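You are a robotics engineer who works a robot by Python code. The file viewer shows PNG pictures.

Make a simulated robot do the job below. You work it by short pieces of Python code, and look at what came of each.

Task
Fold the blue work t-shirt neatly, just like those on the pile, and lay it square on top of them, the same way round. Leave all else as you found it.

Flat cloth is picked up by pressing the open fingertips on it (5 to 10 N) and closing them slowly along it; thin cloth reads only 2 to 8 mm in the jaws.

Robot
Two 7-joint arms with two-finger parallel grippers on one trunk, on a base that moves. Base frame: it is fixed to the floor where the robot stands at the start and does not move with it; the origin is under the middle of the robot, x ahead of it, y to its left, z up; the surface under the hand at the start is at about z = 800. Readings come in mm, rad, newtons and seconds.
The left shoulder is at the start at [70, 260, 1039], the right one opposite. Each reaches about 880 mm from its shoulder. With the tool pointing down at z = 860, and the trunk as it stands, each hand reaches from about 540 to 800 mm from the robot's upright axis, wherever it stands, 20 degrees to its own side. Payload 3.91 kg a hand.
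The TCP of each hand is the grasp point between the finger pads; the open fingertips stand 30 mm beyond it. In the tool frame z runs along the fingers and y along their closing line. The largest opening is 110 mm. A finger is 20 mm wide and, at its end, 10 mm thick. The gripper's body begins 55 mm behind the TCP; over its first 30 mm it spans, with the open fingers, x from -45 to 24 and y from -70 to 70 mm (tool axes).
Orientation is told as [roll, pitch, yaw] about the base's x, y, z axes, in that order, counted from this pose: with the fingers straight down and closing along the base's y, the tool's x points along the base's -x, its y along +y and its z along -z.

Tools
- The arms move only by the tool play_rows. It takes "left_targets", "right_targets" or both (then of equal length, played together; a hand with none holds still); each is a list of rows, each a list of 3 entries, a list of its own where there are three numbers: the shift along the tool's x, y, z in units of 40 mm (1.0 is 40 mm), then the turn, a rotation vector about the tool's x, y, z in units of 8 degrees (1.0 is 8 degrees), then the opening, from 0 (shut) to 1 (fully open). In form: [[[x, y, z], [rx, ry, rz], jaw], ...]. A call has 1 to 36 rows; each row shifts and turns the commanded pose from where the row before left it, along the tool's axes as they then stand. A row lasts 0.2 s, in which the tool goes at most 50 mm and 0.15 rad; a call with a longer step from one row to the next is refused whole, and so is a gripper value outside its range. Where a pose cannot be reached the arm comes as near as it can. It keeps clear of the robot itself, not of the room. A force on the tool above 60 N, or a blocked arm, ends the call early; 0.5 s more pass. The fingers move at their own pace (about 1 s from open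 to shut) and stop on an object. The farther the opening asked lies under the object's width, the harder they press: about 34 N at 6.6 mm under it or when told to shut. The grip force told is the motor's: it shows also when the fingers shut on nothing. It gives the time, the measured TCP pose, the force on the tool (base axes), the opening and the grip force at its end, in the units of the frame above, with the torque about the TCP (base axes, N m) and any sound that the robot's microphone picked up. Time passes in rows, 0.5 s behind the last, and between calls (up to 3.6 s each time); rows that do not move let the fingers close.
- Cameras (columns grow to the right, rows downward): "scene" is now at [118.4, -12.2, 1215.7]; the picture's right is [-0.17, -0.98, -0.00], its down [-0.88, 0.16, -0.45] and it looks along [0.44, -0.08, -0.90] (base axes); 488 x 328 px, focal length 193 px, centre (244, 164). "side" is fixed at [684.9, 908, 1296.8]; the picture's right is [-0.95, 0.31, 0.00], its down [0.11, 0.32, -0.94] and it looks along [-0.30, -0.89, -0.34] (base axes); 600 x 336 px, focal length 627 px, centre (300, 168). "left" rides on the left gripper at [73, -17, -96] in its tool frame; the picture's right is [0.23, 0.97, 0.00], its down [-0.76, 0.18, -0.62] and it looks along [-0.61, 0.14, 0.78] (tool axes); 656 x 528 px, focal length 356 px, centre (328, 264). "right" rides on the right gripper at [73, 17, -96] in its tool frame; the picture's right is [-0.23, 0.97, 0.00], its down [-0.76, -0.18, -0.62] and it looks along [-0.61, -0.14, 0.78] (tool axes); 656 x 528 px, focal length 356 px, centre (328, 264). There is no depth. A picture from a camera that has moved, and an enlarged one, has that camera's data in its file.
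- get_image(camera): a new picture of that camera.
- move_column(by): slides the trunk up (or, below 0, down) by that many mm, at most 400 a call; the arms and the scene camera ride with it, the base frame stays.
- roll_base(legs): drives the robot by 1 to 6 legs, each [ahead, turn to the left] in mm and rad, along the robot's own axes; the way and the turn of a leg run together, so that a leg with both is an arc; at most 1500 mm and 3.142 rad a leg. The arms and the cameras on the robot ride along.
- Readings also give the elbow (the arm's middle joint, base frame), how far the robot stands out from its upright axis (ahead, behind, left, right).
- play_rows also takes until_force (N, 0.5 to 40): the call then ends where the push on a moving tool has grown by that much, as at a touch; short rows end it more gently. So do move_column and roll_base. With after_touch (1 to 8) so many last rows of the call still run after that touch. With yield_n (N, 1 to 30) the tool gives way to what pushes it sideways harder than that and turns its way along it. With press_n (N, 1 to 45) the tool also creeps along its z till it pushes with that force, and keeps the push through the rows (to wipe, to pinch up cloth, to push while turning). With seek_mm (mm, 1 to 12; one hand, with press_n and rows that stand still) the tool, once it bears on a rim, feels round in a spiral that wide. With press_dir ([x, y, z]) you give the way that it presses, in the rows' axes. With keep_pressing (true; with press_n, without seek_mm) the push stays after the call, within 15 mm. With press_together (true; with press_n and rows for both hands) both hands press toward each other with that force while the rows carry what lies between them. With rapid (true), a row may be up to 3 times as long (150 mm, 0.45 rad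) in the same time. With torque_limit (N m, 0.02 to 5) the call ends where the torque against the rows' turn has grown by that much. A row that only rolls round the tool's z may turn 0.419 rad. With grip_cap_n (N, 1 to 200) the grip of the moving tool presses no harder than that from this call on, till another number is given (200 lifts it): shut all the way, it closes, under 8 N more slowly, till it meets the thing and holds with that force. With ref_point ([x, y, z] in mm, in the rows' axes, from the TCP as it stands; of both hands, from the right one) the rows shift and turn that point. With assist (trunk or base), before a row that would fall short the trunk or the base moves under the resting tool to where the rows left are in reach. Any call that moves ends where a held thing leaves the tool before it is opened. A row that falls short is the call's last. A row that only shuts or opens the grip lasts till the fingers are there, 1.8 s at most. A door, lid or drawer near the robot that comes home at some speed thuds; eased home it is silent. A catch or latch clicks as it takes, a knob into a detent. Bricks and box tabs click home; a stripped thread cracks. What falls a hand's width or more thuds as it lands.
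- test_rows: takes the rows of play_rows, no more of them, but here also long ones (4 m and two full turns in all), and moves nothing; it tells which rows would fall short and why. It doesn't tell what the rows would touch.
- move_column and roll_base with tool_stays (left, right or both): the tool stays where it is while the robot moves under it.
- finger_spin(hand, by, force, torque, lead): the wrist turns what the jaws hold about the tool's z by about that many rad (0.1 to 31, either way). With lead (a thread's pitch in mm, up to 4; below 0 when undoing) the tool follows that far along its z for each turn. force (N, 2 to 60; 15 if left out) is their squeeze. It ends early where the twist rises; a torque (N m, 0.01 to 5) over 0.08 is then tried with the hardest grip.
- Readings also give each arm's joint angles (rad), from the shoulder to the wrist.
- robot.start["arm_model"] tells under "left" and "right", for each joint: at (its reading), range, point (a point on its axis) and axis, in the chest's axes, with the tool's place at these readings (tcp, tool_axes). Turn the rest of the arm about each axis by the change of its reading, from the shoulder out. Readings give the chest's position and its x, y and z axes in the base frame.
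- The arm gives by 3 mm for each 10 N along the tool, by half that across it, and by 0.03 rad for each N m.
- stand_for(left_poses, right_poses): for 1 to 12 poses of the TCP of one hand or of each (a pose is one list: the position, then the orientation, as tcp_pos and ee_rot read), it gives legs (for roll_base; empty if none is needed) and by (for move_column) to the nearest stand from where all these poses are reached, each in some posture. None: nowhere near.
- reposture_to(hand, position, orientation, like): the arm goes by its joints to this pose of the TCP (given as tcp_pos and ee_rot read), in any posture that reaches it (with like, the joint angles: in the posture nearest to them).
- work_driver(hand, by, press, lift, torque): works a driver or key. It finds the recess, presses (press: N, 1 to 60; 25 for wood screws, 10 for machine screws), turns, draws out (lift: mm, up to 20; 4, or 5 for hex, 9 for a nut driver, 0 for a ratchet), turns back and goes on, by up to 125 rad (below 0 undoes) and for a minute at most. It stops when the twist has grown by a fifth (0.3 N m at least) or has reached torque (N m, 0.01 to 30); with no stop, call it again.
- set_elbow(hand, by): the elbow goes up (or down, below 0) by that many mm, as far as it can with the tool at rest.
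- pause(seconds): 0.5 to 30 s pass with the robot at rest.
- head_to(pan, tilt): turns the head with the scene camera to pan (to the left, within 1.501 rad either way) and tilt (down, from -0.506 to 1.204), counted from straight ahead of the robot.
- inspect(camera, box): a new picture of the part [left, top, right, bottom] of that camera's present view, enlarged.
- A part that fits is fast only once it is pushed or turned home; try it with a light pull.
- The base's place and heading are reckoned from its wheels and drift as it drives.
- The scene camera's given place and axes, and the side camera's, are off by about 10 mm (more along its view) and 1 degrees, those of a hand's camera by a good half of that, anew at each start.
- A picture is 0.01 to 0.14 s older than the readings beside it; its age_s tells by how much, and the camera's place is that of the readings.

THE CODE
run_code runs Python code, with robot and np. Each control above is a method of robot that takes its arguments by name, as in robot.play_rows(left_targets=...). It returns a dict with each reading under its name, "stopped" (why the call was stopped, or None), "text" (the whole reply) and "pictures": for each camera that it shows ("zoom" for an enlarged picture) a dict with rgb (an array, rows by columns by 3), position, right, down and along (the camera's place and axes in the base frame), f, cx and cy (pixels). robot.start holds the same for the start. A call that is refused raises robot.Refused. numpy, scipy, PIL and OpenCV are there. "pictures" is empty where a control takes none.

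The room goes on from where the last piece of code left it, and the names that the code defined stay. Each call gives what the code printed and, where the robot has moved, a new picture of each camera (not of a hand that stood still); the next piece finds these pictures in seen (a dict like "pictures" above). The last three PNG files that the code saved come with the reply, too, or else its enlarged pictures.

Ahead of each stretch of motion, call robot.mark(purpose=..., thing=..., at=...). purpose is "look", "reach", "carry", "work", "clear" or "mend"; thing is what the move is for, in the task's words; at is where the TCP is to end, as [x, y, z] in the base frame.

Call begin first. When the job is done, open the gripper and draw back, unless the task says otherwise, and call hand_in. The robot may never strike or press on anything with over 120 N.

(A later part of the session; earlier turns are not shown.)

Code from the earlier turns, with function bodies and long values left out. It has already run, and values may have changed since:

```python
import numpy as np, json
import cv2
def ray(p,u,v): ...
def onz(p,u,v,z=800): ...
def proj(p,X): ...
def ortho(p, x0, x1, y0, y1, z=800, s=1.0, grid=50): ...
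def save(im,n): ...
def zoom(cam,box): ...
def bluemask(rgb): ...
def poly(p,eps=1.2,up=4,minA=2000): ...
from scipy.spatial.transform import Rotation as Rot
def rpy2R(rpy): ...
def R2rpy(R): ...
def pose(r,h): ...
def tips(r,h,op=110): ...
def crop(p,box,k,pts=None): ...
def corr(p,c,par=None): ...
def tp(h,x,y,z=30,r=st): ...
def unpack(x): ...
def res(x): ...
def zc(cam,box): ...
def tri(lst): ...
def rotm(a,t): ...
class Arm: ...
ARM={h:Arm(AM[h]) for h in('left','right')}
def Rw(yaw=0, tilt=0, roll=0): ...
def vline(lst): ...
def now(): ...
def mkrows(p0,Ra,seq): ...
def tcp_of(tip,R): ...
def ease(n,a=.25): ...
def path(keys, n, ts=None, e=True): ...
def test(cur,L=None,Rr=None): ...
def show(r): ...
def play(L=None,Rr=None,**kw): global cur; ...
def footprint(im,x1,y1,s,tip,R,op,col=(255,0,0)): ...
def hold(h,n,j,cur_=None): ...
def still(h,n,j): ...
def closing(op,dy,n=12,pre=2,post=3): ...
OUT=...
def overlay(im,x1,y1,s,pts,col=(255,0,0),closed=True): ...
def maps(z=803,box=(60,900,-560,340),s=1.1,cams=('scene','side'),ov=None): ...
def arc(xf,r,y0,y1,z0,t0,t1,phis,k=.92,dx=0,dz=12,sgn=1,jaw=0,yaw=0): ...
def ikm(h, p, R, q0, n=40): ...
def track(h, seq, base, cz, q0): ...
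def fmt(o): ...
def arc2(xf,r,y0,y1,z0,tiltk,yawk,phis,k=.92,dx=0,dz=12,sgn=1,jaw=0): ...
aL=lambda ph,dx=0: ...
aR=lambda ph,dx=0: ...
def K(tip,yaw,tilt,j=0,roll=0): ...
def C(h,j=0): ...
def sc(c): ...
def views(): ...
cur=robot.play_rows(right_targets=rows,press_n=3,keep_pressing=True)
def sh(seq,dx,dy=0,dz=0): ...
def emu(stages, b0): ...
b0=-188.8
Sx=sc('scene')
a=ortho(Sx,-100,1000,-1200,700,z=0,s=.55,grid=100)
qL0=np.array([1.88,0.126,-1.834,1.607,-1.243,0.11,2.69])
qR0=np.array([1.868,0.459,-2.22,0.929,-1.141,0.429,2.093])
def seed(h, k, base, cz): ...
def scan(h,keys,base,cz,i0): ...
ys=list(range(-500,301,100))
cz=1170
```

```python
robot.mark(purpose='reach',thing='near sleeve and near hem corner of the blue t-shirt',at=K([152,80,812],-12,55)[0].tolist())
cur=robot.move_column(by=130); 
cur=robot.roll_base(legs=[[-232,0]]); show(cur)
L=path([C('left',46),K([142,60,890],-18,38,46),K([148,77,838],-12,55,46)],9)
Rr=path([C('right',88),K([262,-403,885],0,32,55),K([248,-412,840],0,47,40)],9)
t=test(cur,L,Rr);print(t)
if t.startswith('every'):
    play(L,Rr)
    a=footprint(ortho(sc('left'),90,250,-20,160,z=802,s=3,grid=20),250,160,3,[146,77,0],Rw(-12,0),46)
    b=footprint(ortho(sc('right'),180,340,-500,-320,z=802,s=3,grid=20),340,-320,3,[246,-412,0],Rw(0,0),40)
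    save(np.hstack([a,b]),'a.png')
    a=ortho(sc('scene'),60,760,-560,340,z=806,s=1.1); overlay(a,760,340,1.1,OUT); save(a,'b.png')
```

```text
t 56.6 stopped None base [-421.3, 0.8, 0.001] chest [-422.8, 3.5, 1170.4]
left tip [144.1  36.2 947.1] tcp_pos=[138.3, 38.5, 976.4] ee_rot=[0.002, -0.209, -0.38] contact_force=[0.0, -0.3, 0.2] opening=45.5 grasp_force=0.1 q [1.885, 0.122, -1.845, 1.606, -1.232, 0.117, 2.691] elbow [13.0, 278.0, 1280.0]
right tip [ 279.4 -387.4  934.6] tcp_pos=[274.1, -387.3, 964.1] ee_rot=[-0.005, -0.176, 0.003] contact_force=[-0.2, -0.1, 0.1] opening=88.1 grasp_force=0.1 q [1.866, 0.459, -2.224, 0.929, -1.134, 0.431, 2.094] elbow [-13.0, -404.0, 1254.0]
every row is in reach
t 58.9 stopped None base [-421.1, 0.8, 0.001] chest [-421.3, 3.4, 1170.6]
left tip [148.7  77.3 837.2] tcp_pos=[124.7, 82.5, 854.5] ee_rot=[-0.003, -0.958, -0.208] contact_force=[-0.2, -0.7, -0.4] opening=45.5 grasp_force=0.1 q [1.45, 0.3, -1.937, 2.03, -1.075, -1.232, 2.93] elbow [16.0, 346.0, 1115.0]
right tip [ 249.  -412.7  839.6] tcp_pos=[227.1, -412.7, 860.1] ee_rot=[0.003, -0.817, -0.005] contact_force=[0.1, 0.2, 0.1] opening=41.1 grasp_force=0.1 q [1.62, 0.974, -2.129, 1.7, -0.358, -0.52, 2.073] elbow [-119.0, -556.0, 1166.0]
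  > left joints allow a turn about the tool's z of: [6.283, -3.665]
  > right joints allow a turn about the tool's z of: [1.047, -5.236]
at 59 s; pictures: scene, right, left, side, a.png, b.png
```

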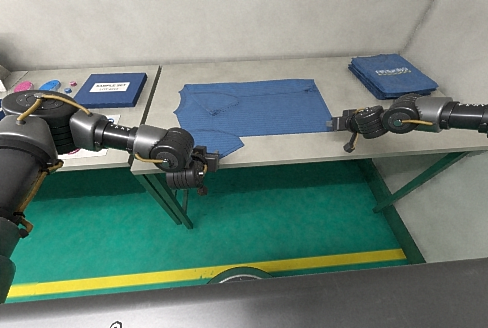

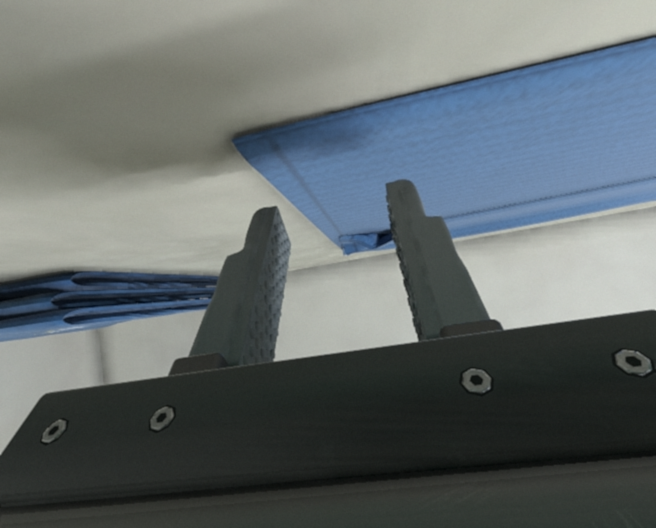

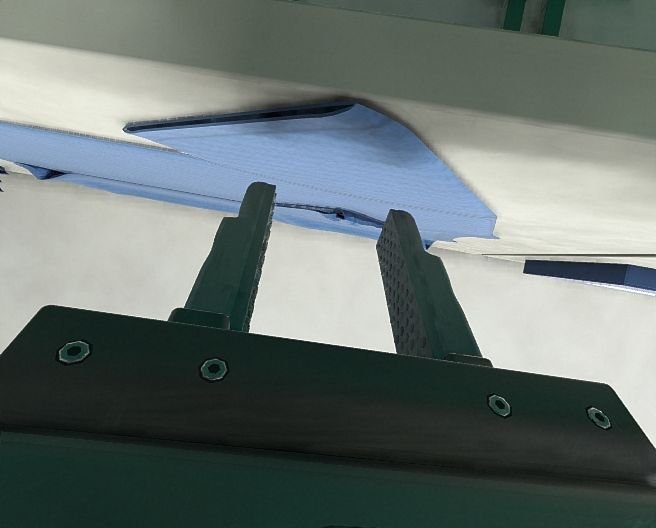

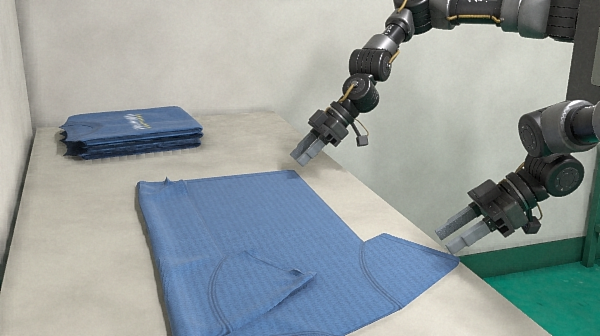

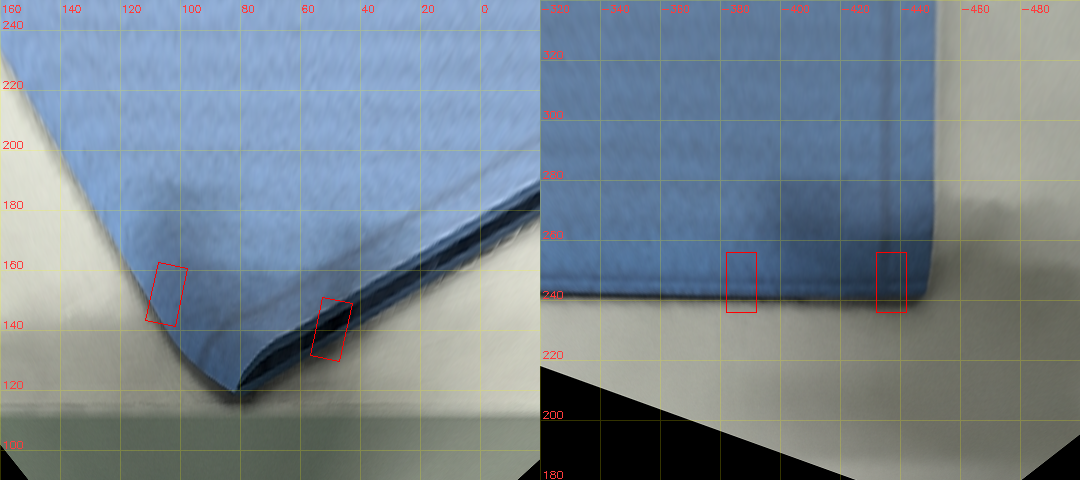

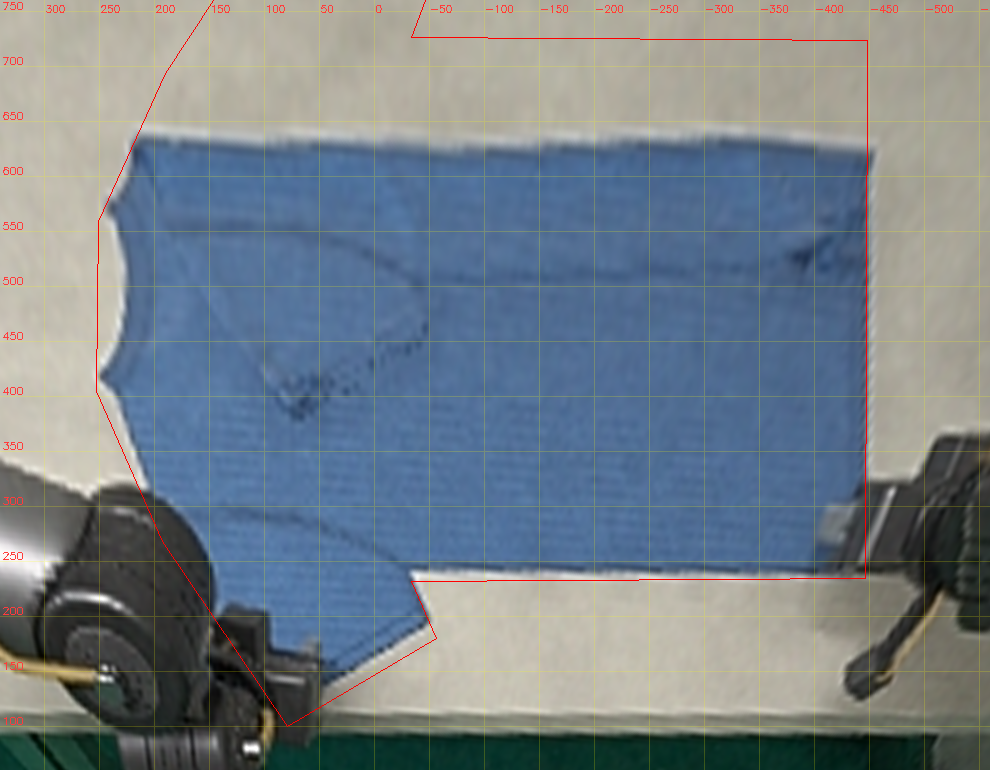

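```python
L=path([C('left',46),K([156,78,815],-12,55,42)],3)
Rr=path([C('right',40),K([257,-416,814],0,47,38)],3)
play(L,Rr)
pd=[float(np.sin(np.radians(51))),0,float(np.cos(np.radians(51)))]
cur=robot.play_rows(left_targets=closing(42,-5,n=10,pre=8),right_targets=closing(38,9,n=10,pre=8),press_n=7,press_dir=pd); show(cur)
a=ortho(sc('side'),60,760,-560,340,z=806,s=1.1); overlay(a,760,340,1.1,OUT); save(a,'b.png')
```

```text
t 60.0 stopped None base [-421.1, 0.8, 0.001] chest [-421.3, 3.4, 1170.5]
left tip [156.5  77.4 815. ] tcp_pos=[132.5, 82.5, 832.3] ee_rot=[-0.002, -0.958, -0.208] contact_force=[-0.6, -0.3, -0.4] opening=42.4 grasp_force=0.1 q [1.436, 0.33, -2.025, 1.977, -0.735, -1.234, 2.649] elbow [12.0, 358.0, 1108.0]
right tip [ 256.8 -414.9  813.6] tcp_pos=[234.8, -415.1, 834.0] ee_rot=[0.002, -0.824, 0.005] contact_force=[0.1, 0.1, -0.2] opening=38.2 grasp_force=0.0 q [1.555, 0.946, -2.14, 1.628, -0.269, -0.497, 2.028] elbow [-112.0, -550.0, 1150.0]
  > left joints allow a turn about the tool's z of: [6.283, -3.491]
  > right joints allow a turn about the tool's z of: [1.047, -5.236]
t 69.3 stopped None base [-421.1, 0.8, 0.001] chest [-423.0, 3.7, 1170.5]
left tip [155.6  72.8 810.8] tcp_pos=[131.4, 78.0, 827.8] ee_rot=[-0.009, -0.97, -0.199] contact_force=[-0.2, -0.7, 7.1] opening=3.9 grasp_force=13.3 q [1.429, 0.318, -2.049, 1.963, -0.672, -1.25, 2.615] elbow [12.0, 353.0, 1105.0]
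right tip [ 256.6 -406.   809.2] tcp_pos=[234.4, -406.1, 829.4] ee_rot=[0.0, -0.831, 0.005] contact_force=[0.1, -0.7, 6.8] opening=2.3 grasp_force=33.9 q [1.532, 0.93, -2.126, 1.628, -0.264, -0.524, 2.03] elbow [-107.0, -546.0, 1145.0]
  > left joints allow a turn about the tool's z of: [6.283, -3.491]
  > right joints allow a turn about the tool's z of: [1.222, -5.236]
at 69 s; pictures: scene, right, left, side, b.png
```

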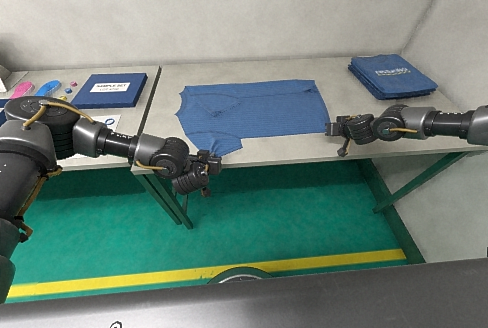

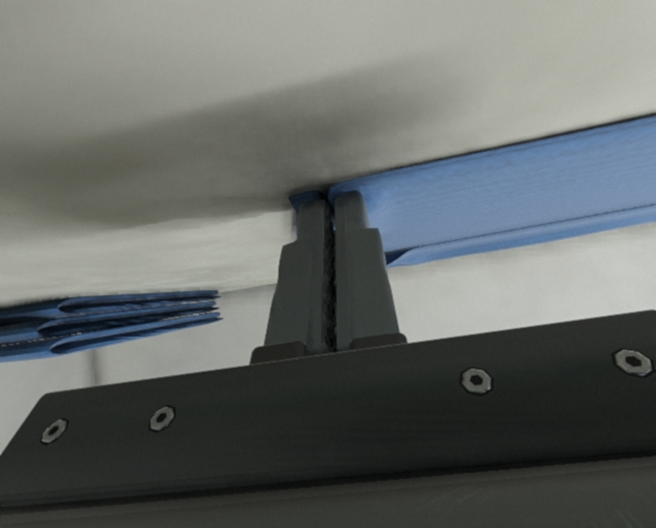

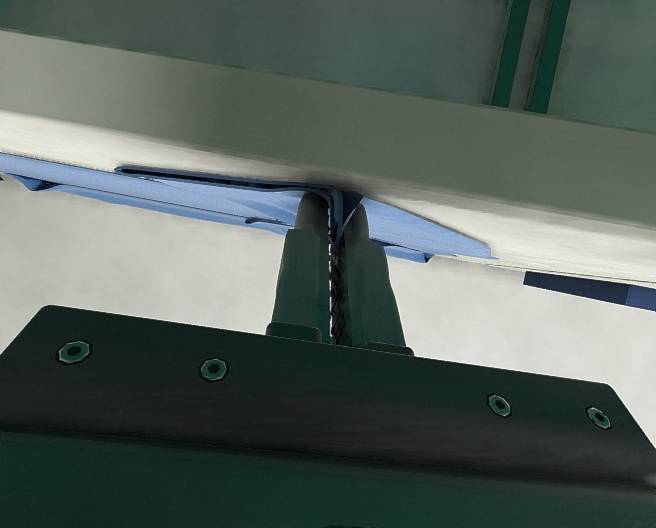

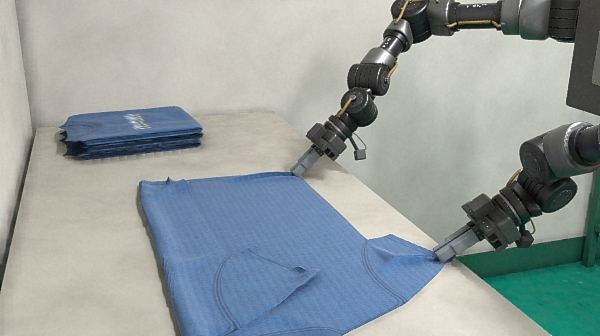

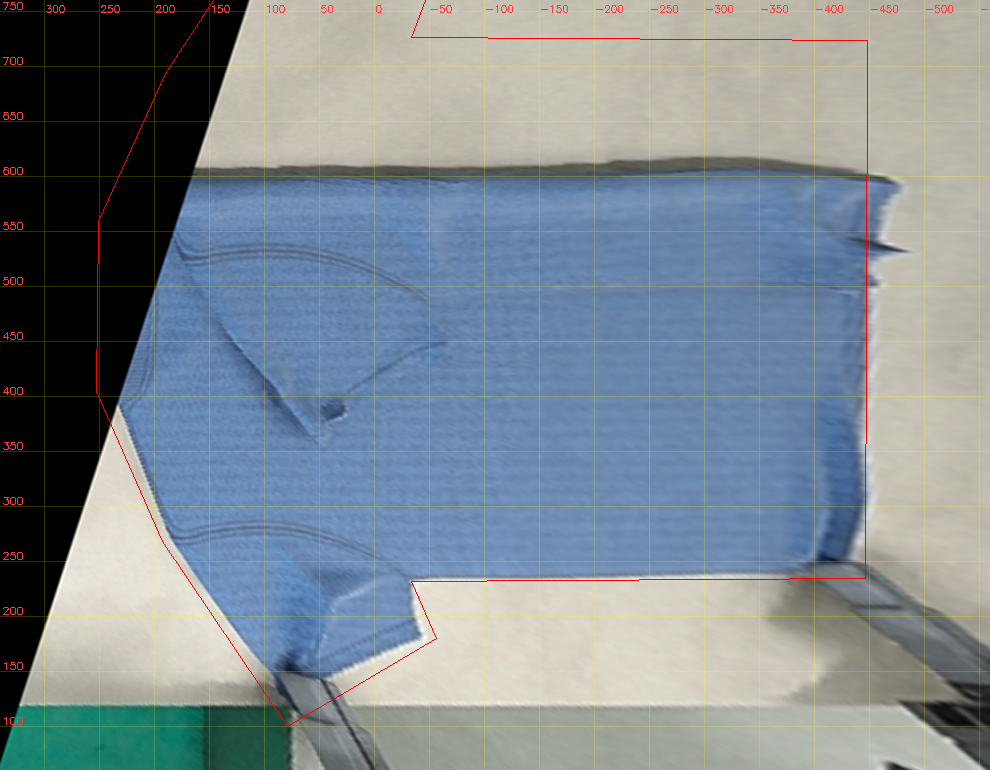

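```python
L=path([C('left'),K([190,75,862],-14,52),K([255,77,928],-18,43),K([332,78,978],-24,31)],14)
Rr=path([C('right'),K([272,-405,832],0,44),K([300,-404,862],0,36),K([335,-404,886],0,24)],14)
t=test(cur,L,Rr);print(t)
def views():
    maps(z=808,box=(60,760,-560,340),ov=OUT)
    z1=zoom('side',[130,140,440,336]); p=sc('scene')
    uv=proj(p,np.array([[650,300,800],[650,-520,800],[200,300,800],[200,-520,800]]))
    bx=[max(0,uv[:,0].min()),max(0,uv[:,1].min()-25),min(488,uv[:,0].max()),min(328,uv[:,1].max())]
    z2=zoom('scene',[int(v) for v in bx])
    save(np.vstack([cv2.resize(z1['rgb'],(1000,560)),cv2.resize(z2['rgb'],(1000,672))]),'c.png')
if t.startswith('every'):
    robot.mark(purpose='work',thing='fold the near side of the blue t-shirt inward',at=K([520,80,828],0,-28)[0].tolist())
    play(L,Rr); views()
```

```text
every row is in reach
t 72.5 stopped None base [-421.1, 0.8, 0.001] chest [-421.2, 3.3, 1169.5]
left tip [333.5  75.3 972.7] tcp_pos=[319.6, 81.4, 998.6] ee_rot=[0.003, -0.531, -0.422] contact_force=[0.0, -0.5, -0.6] opening=3.9 grasp_force=13.9 q [1.733, 0.169, -1.703, 1.037, -1.087, -0.051, 2.046] elbow [24.0, 295.0, 1227.0]
right tip [ 335.2 -404.1  880.4] tcp_pos=[323.2, -404.1, 907.9] ee_rot=[-0.002, -0.412, 0.004] contact_force=[-0.2, 0.4, 0.0] opening=2.3 grasp_force=34.1 q [1.707, 0.536, -2.086, 0.913, -0.895, 0.18, 2.068] elbow [-16.0, -428.0, 1201.0]
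  > left joints allow a turn about the tool's z of: [5.585, -1.396]
  > right joints allow a turn about the tool's z of: [5.76, -5.411]
at 74 s; pictures: scene, right, left, side, a.png, b.png, c.png
```

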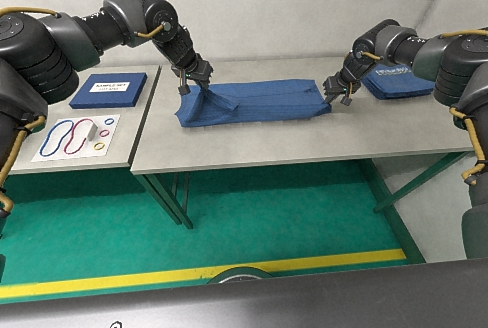

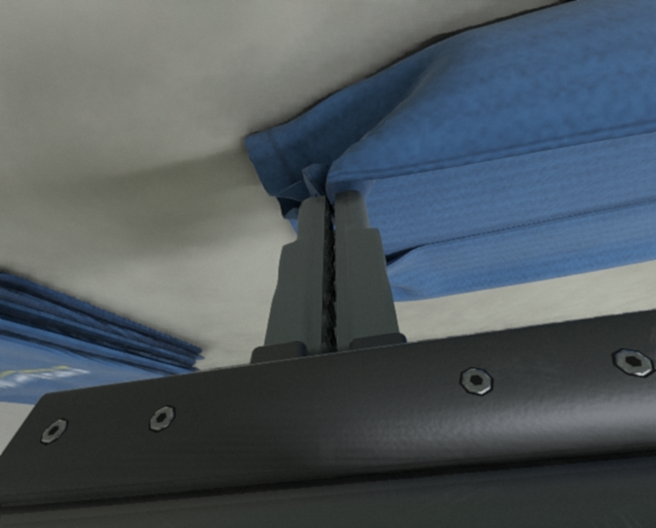

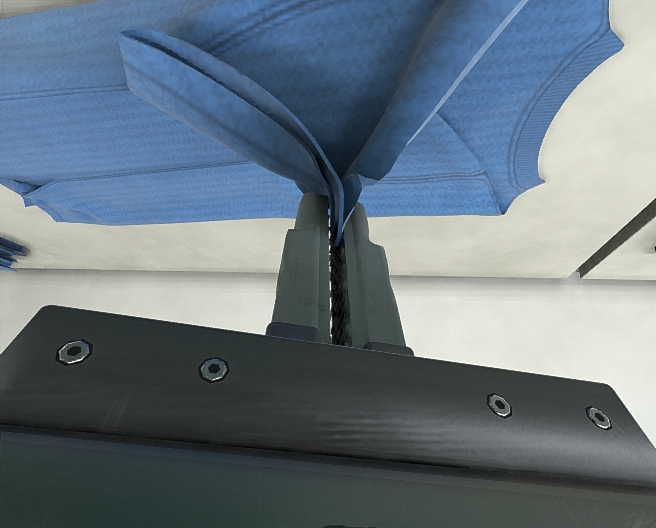

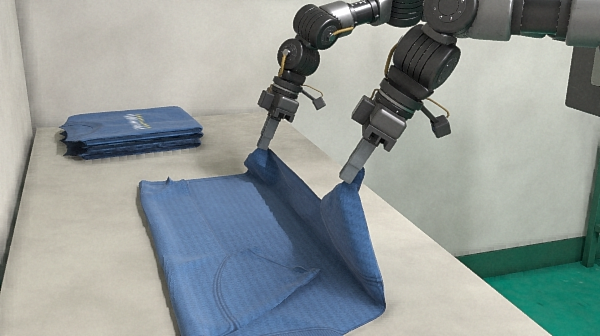

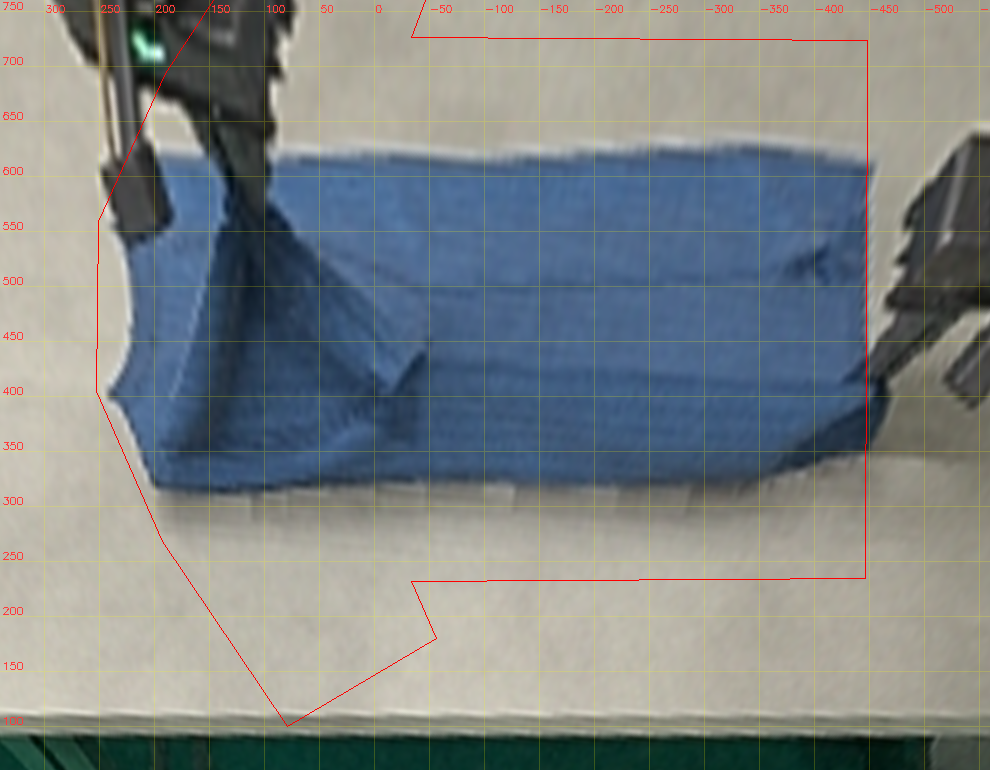

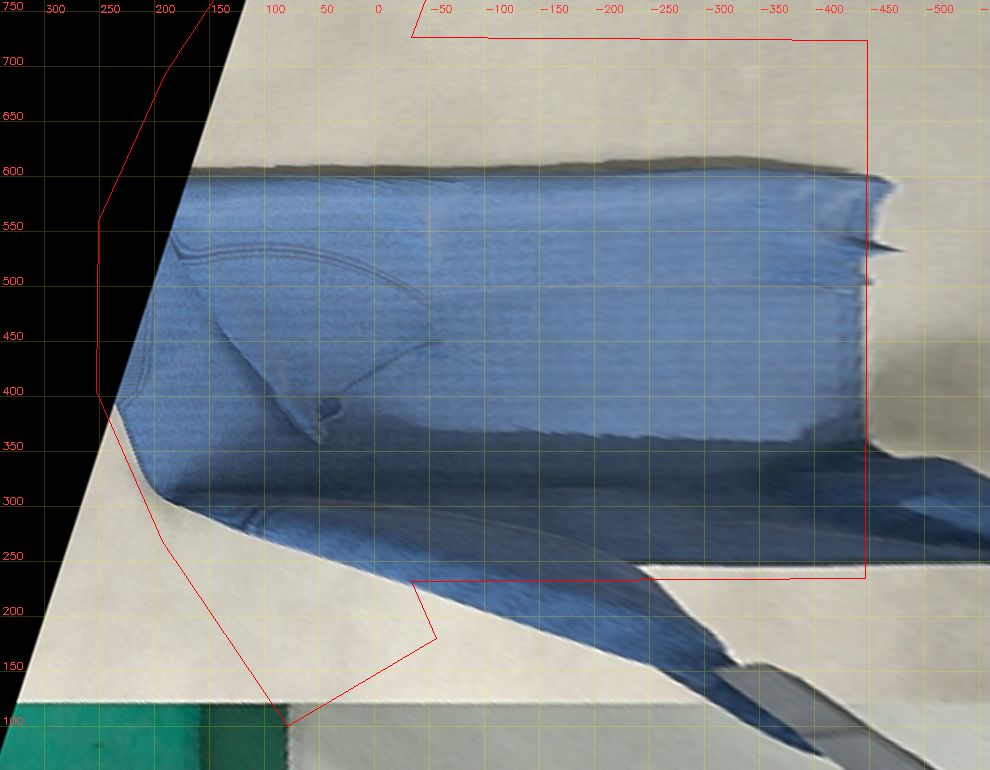

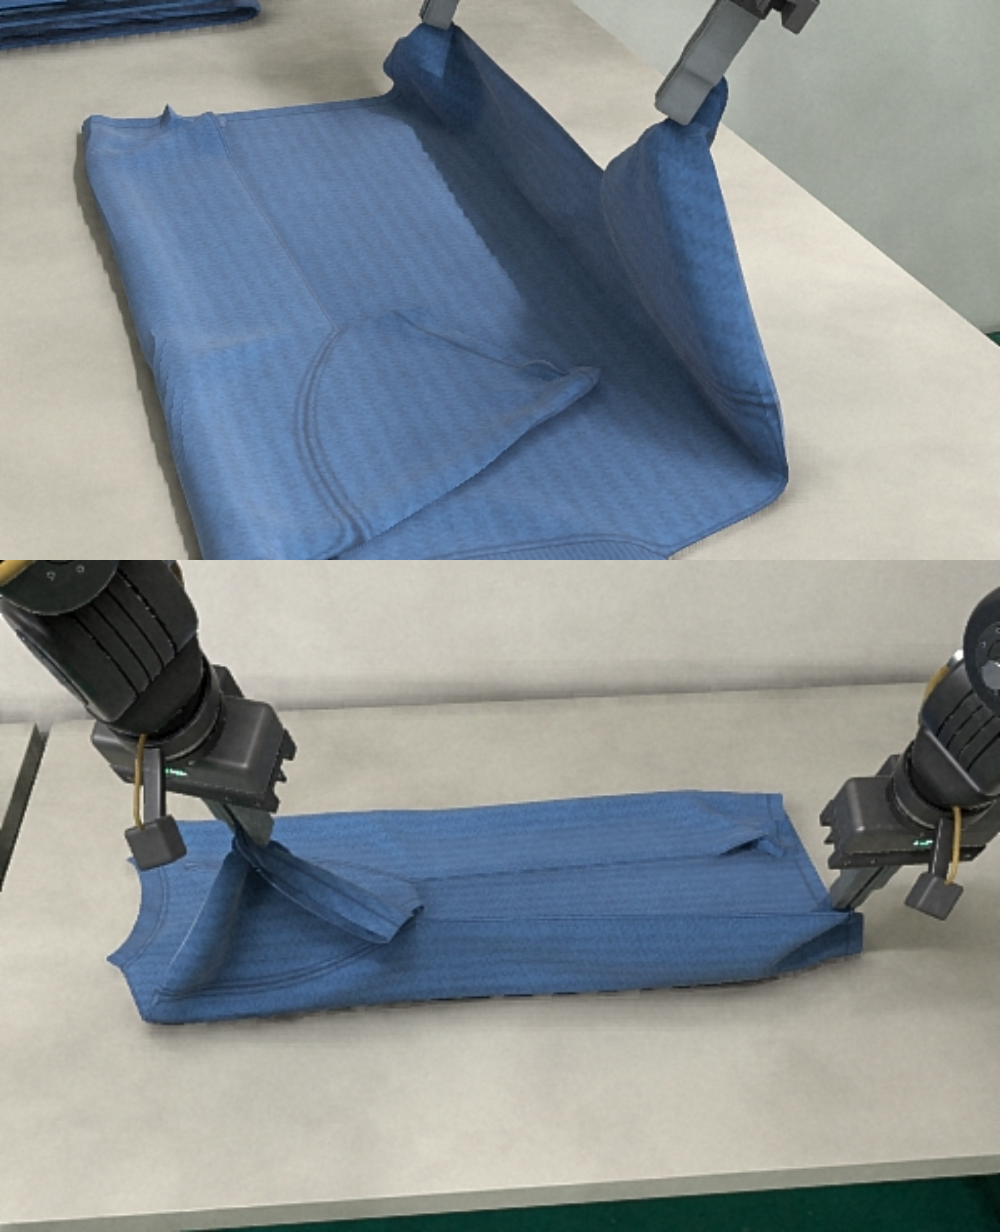

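```python
cur=robot.roll_base(legs=[[215,0]],tool_stays='both'); show(cur)
L=path([C('left'),K([385,78,950],-28,15),K([432,78,910],-30,-2)],9)
Rr=path([C('right'),K([358,-406,868],0,11),K([380,-408,852],0,-2)],9)
t=test(cur,L,Rr);print(t)
if t.startswith('every') and not cur['stopped']:
    play(L,Rr); views()
```

```text
t 79.1 stopped None base [-204.3, 5.9, -0.014] chest [-205.9, 2.2, 1170.1]
left tip [334.   73.8 972.8] tcp_pos=[320.3, 80.0, 998.7] ee_rot=[0.002, -0.527, -0.431] contact_force=[0.1, -0.5, -0.4] opening=3.6 grasp_force=14.2 q [1.789, 0.37, -1.613, 2.084, -1.361, -0.314, 2.857] elbow [223.0, 367.0, 1247.0]
right tip [ 334.  -406.6  880.6] tcp_pos=[321.9, -406.5, 908.1] ee_rot=[-0.002, -0.414, 0.0] contact_force=[-0.1, 0.5, 0.2] opening=2.3 grasp_force=34.1 q [1.866, 1.051, -2.059, 1.993, -1.04, -0.284, 2.442] elbow [66.0, -575.0, 1218.0]
every row is in reach
t 81.9 stopped None base [-204.4, 5.9, -0.014] chest [-205.7, 2.2, 1170.1]
left tip [432.1  78.5 909.7] tcp_pos=[433.0, 78.1, 939.7] ee_rot=[-0.002, 0.033, -0.524] contact_force=[-0.2, -0.6, 0.0] opening=3.6 grasp_force=13.6 q [1.824, -0.079, -2.168, 0.925, -1.244, 0.585, 2.068] elbow [233.0, 204.0, 1247.0]
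right tip [ 380.2 -408.6  851.8] tcp_pos=[381.3, -408.7, 881.8] ee_rot=[0.002, 0.038, 0.0] contact_force=[-0.2, 0.6, 0.3] opening=2.3 grasp_force=34.3 q [1.778, 0.663, -2.129, 1.285, -1.232, 0.298, 2.18] elbow [171.0, -473.0, 1219.0]
  > left joints allow a turn about the tool's z of: [5.411, -1.047]
  > right joints allow a turn about the tool's z of: [0.873, -5.236]
at 82 s; pictures: scene, right, left, side, a.png, b.png, c.png
```

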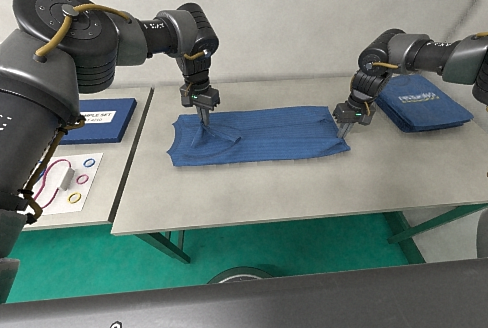

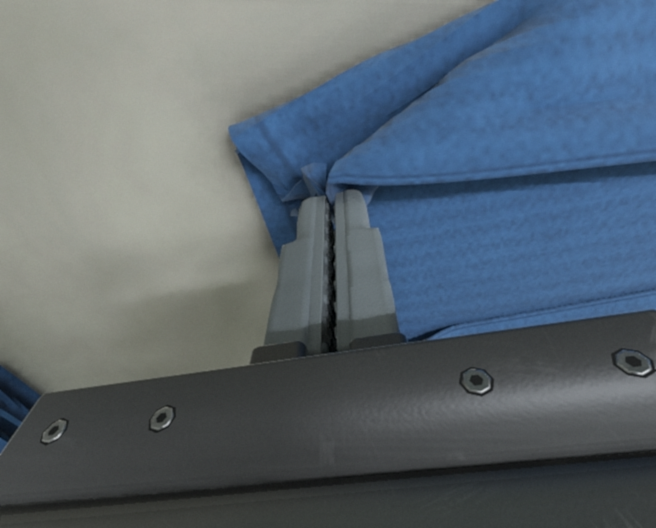

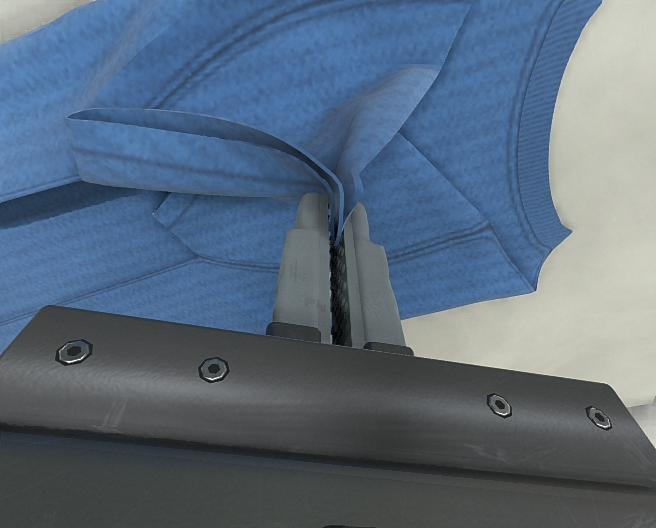

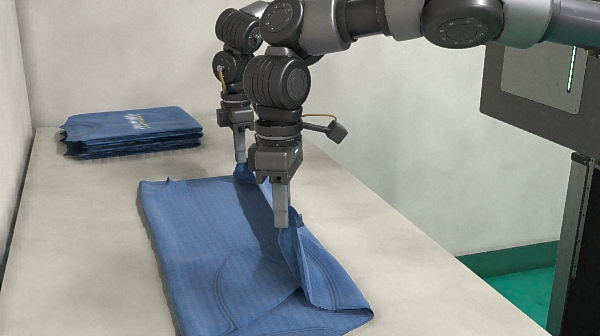

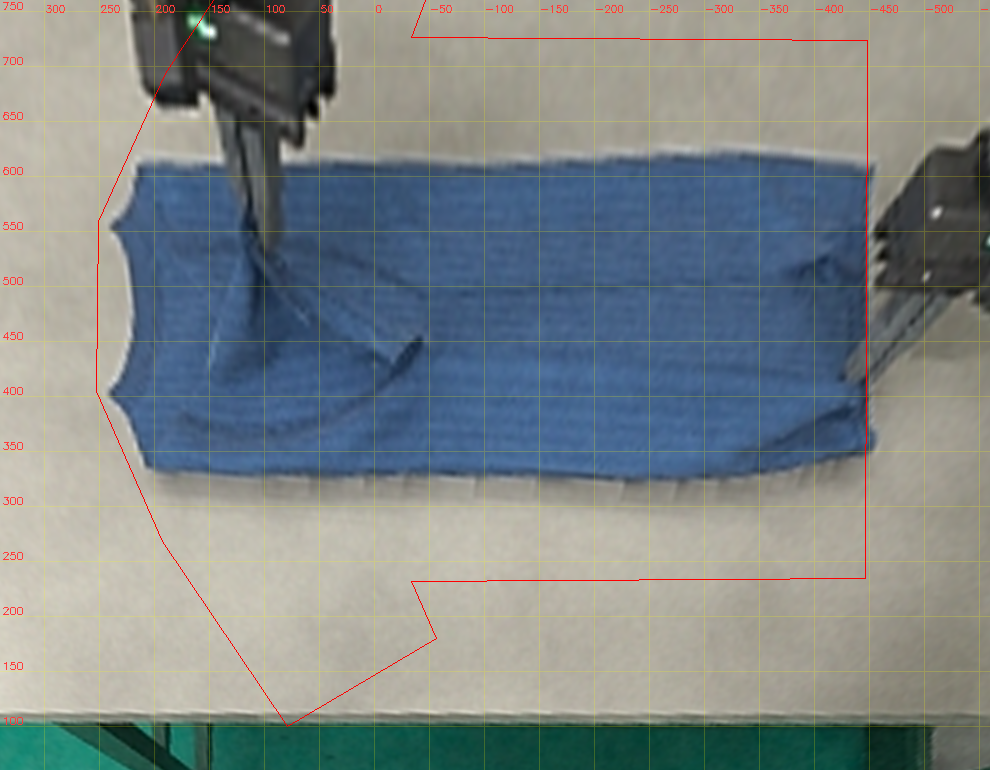

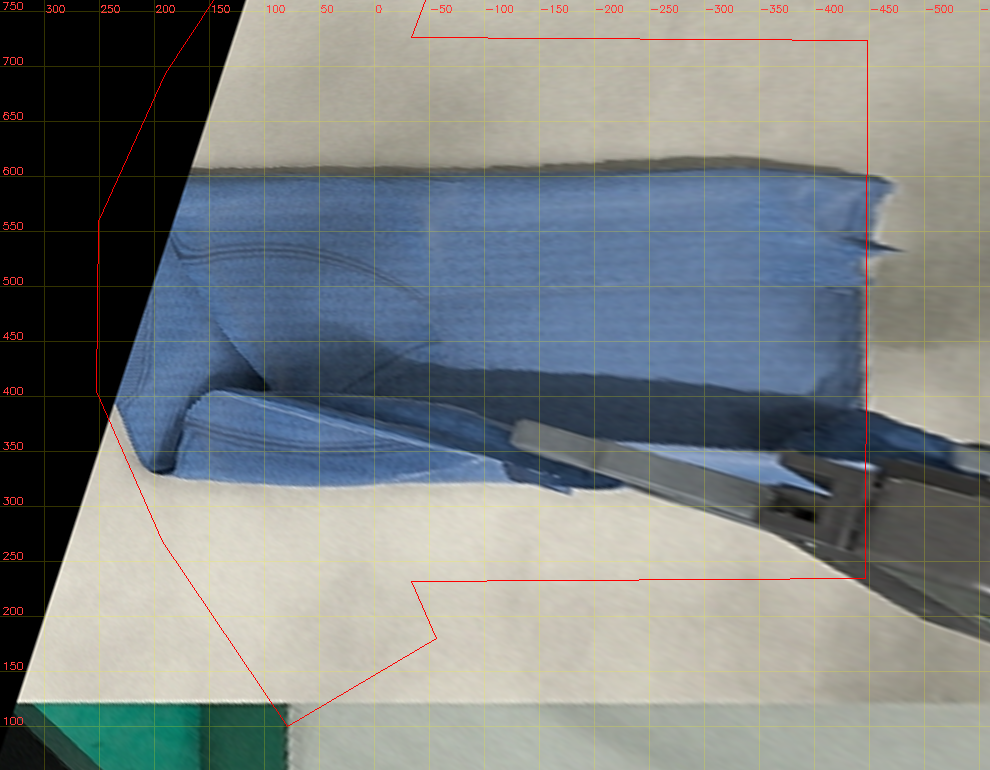

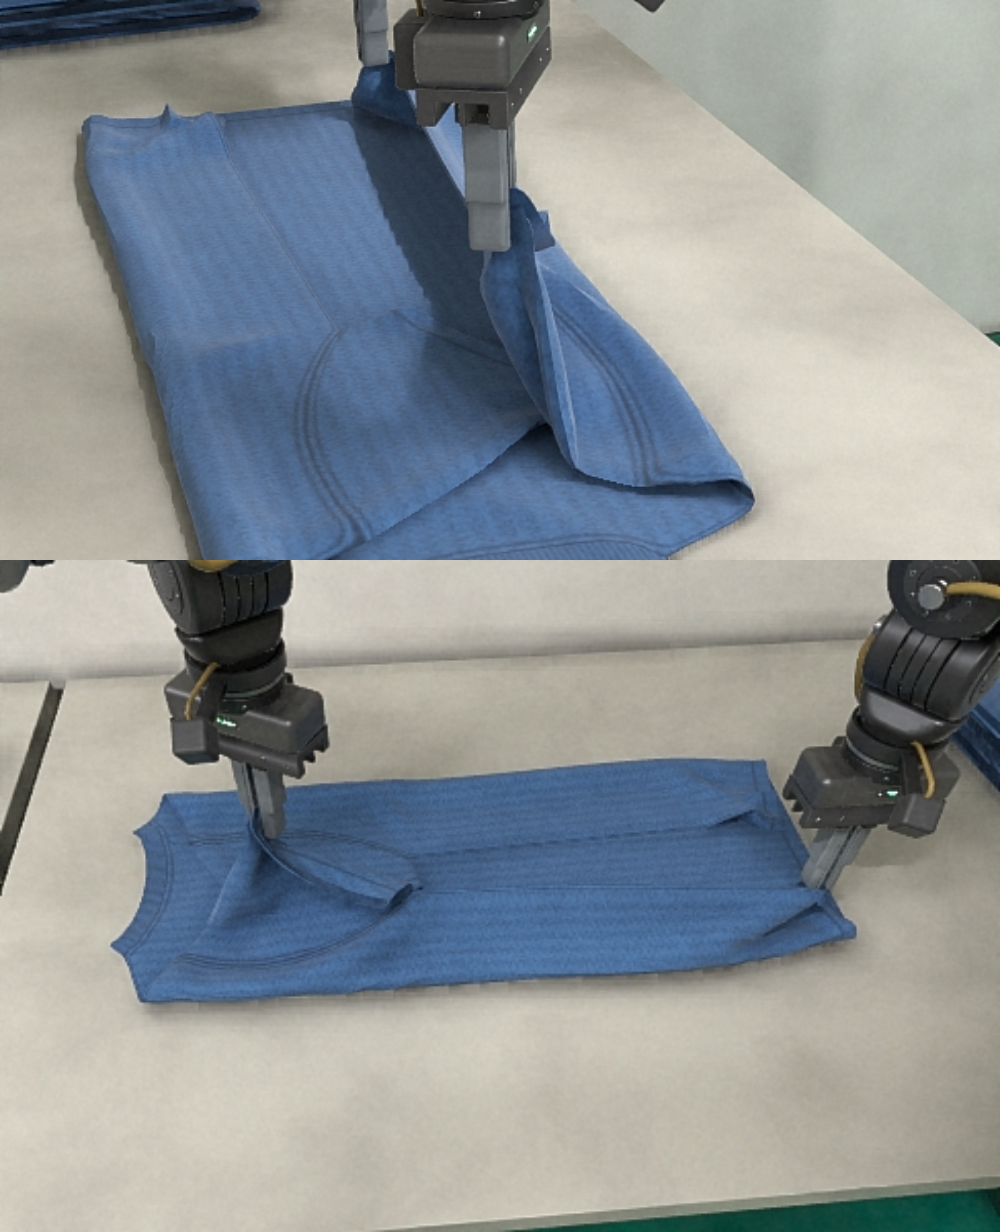

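```python
B3=(-15,-15,-10)
Lk3=[C('left'),K([478,80,868],-20,-17),K([518,80,832],-8,-30)]
Rk3=[C('right'),K([398,-409,838],0,-17),K([413,-411,826],0,-30)]
print(fmt(track('left',Lk3,B3,1170,cur['left_joint angles'])),fmt(track('right',Rk3,B3,1170,cur['right_joint angles'])))
cur=robot.roll_base(legs=[[190,-0.16]],tool_stays='both'); show(cur)
L=path([C('left')]+Lk3[1:],9);Rr=path([C('right')]+Rk3[1:],9)
t=test(cur,L,Rr);print(t)
if t.startswith('every') and not cur['stopped']:
    play(L,Rr); views()
```

```text
0.077  0.257  0.233  0.355  0.285  0.163
t 86.7 stopped None base [-20.9, -11.4, -0.162] chest [-20.7, -13.6, 1170.4]
left tip [427.4  80.7 909.4] tcp_pos=[428.3, 80.2, 939.4] ee_rot=[0.0, 0.035, -0.518] contact_force=[0.2, -0.4, -0.3] opening=3.6 grasp_force=14.1 q [1.876, 0.428, -1.873, 2.154, -1.285, 0.173, 2.92] elbow [450.0, 303.0, 1269.0]
right tip [ 377.5 -406.5  852. ] tcp_pos=[378.5, -406.4, 882.0] ee_rot=[-0.002, 0.033, 0.002] contact_force=[-0.2, 0.6, 0.3] opening=2.3 grasp_force=34.3 q [1.806, 0.792, -2.028, 2.018, -1.26, 0.054, 2.595] elbow [241.0, -575.0, 1224.0]
every row is in reach
t 89.1 stopped None base [-21.0, -11.4, -0.162] chest [-21.1, -14.1, 1170.4]
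left tip [517.6  80.  832.4] tcp_pos=[532.3, 78.0, 858.5] ee_rot=[-0.004, 0.517, -0.14] contact_force=[0.1, -0.1, 0.3] opening=3.6 grasp_force=13.8 q [1.703, 0.103, -2.306, 1.107, -1.293, 0.867, 2.473] elbow [466.0, 186.0, 1200.0]
right tip [ 413.4 -410.2  826.1] tcp_pos=[428.4, -410.2, 852.1] ee_rot=[0.0, 0.524, -0.002] contact_force=[-0.2, 0.5, 0.5] opening=2.3 grasp_force=34.3 q [1.728, 0.339, -2.36, 1.248, -1.365, 0.7, 2.14] elbow [347.0, -445.0, 1206.0]
  > left joints allow a turn about the tool's z of: [5.585, -0.524]
  > right joints allow a turn about the tool's z of: [0.873, -5.236]
at 90 s; pictures: scene, right, left, side, a.png, b.png, c.png
```

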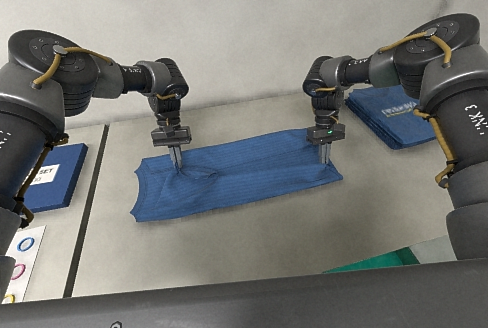

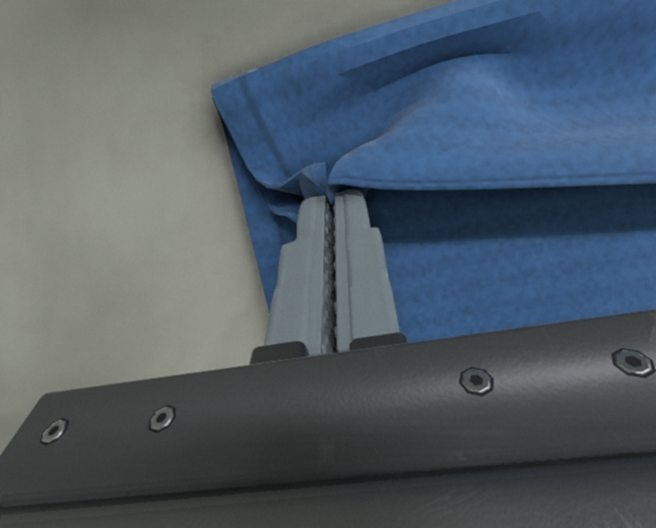

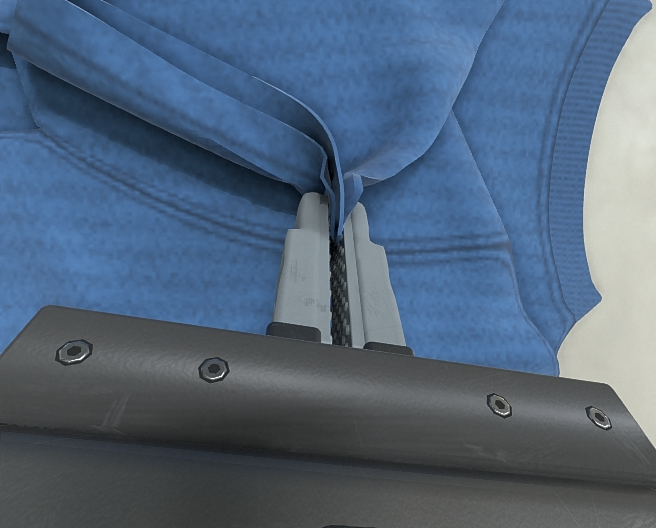

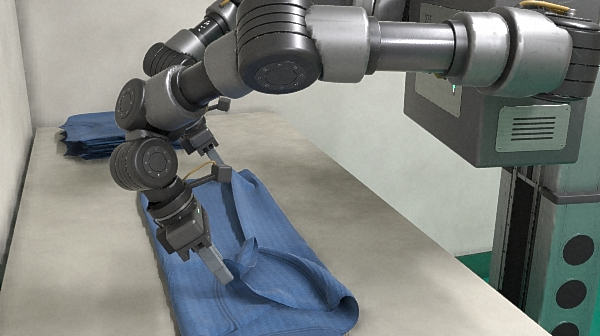

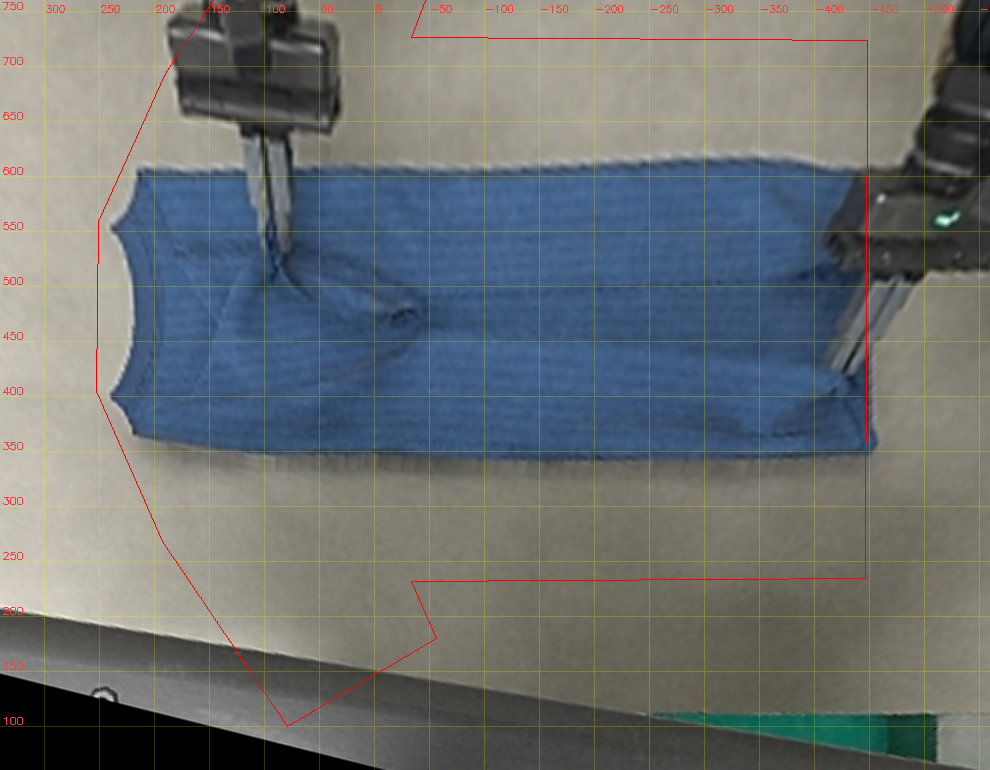

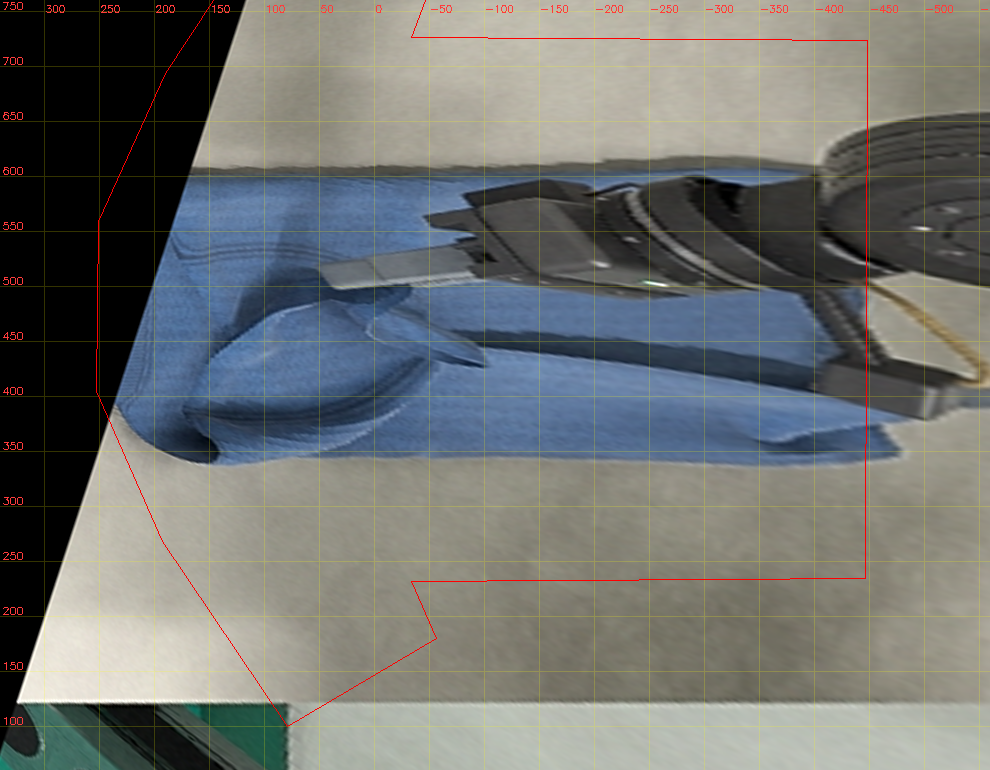

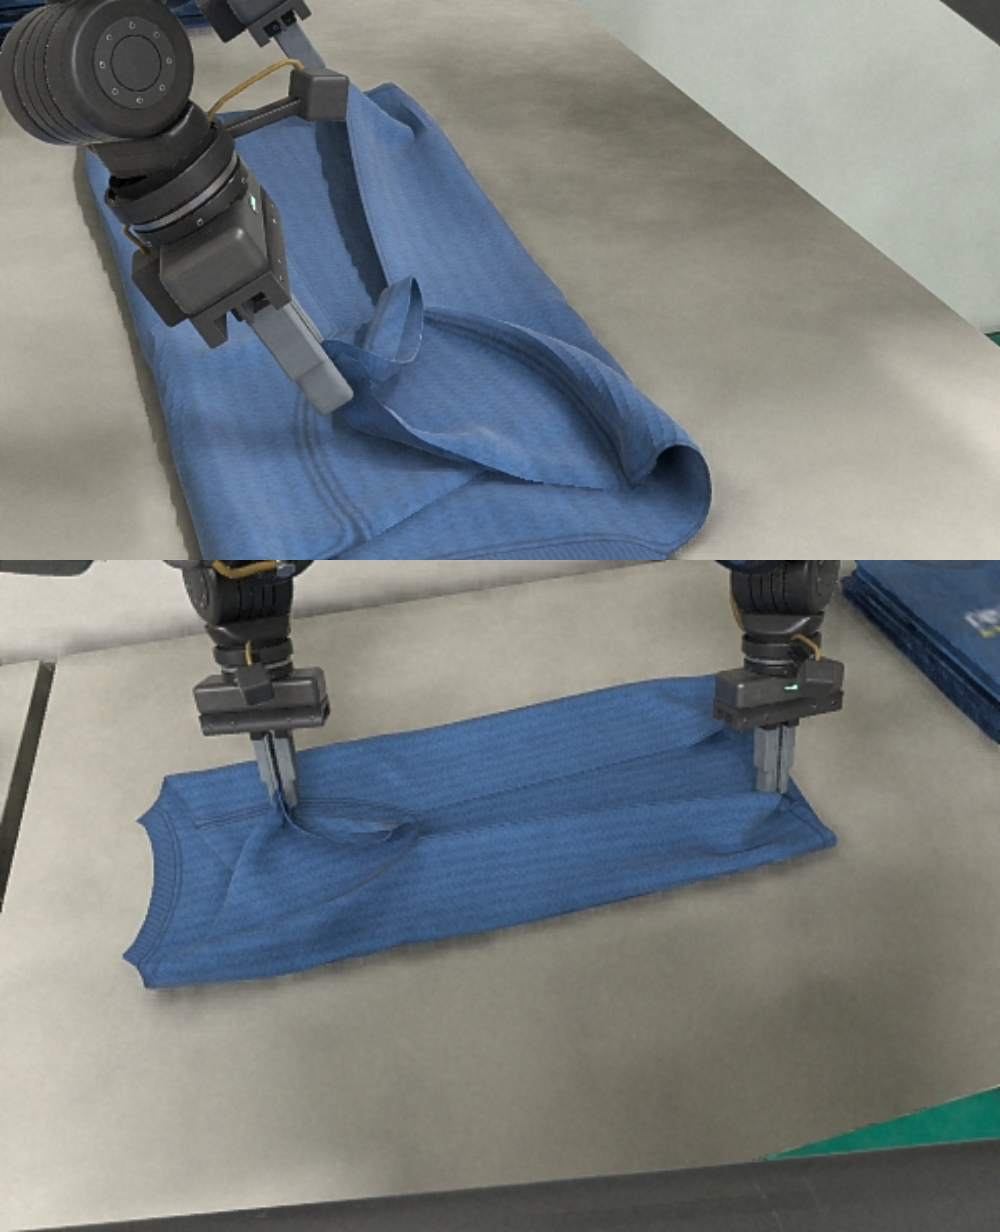

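```python
L=path([C('left'),K([496,84,830],-5,-36)],5);Rr=path([C('right'),K([407,-414,820],0,-33)],5)
t=test(cur,L,Rr);print(t)
if t.startswith('every'):
    play(L,Rr); views()
```

```text
every row is in reach
t 91.2 stopped None base [-21.0, -11.4, -0.162] chest [-20.9, -13.5, 1170.8]
left tip [496.6  84.6 830.2] tcp_pos=[514.2, 82.9, 854.4] ee_rot=[0.005, 0.63, -0.087] contact_force=[0.3, -0.6, -0.1] opening=3.6 grasp_force=13.4 q [1.693, 0.077, -2.396, 1.094, -1.271, 1.014, 2.492] elbow [466.0, 178.0, 1194.0]
right tip [ 406.7 -414.   820.4] tcp_pos=[422.9, -413.9, 845.6] ee_rot=[-0.004, 0.571, -0.003] contact_force=[0.2, 1.0, 0.1] opening=2.1 grasp_force=34.1 q [1.728, 0.297, -2.461, 1.223, -1.319, 0.782, 2.129] elbow [352.0, -433.0, 1205.0]
  > left joints allow a turn about the tool's z of: [5.585, -0.524]
  > right joints allow a turn about the tool's z of: [0.873, -5.061]
at 92 s; pictures: scene, right, left, side, a.png, b.png, c.png
```

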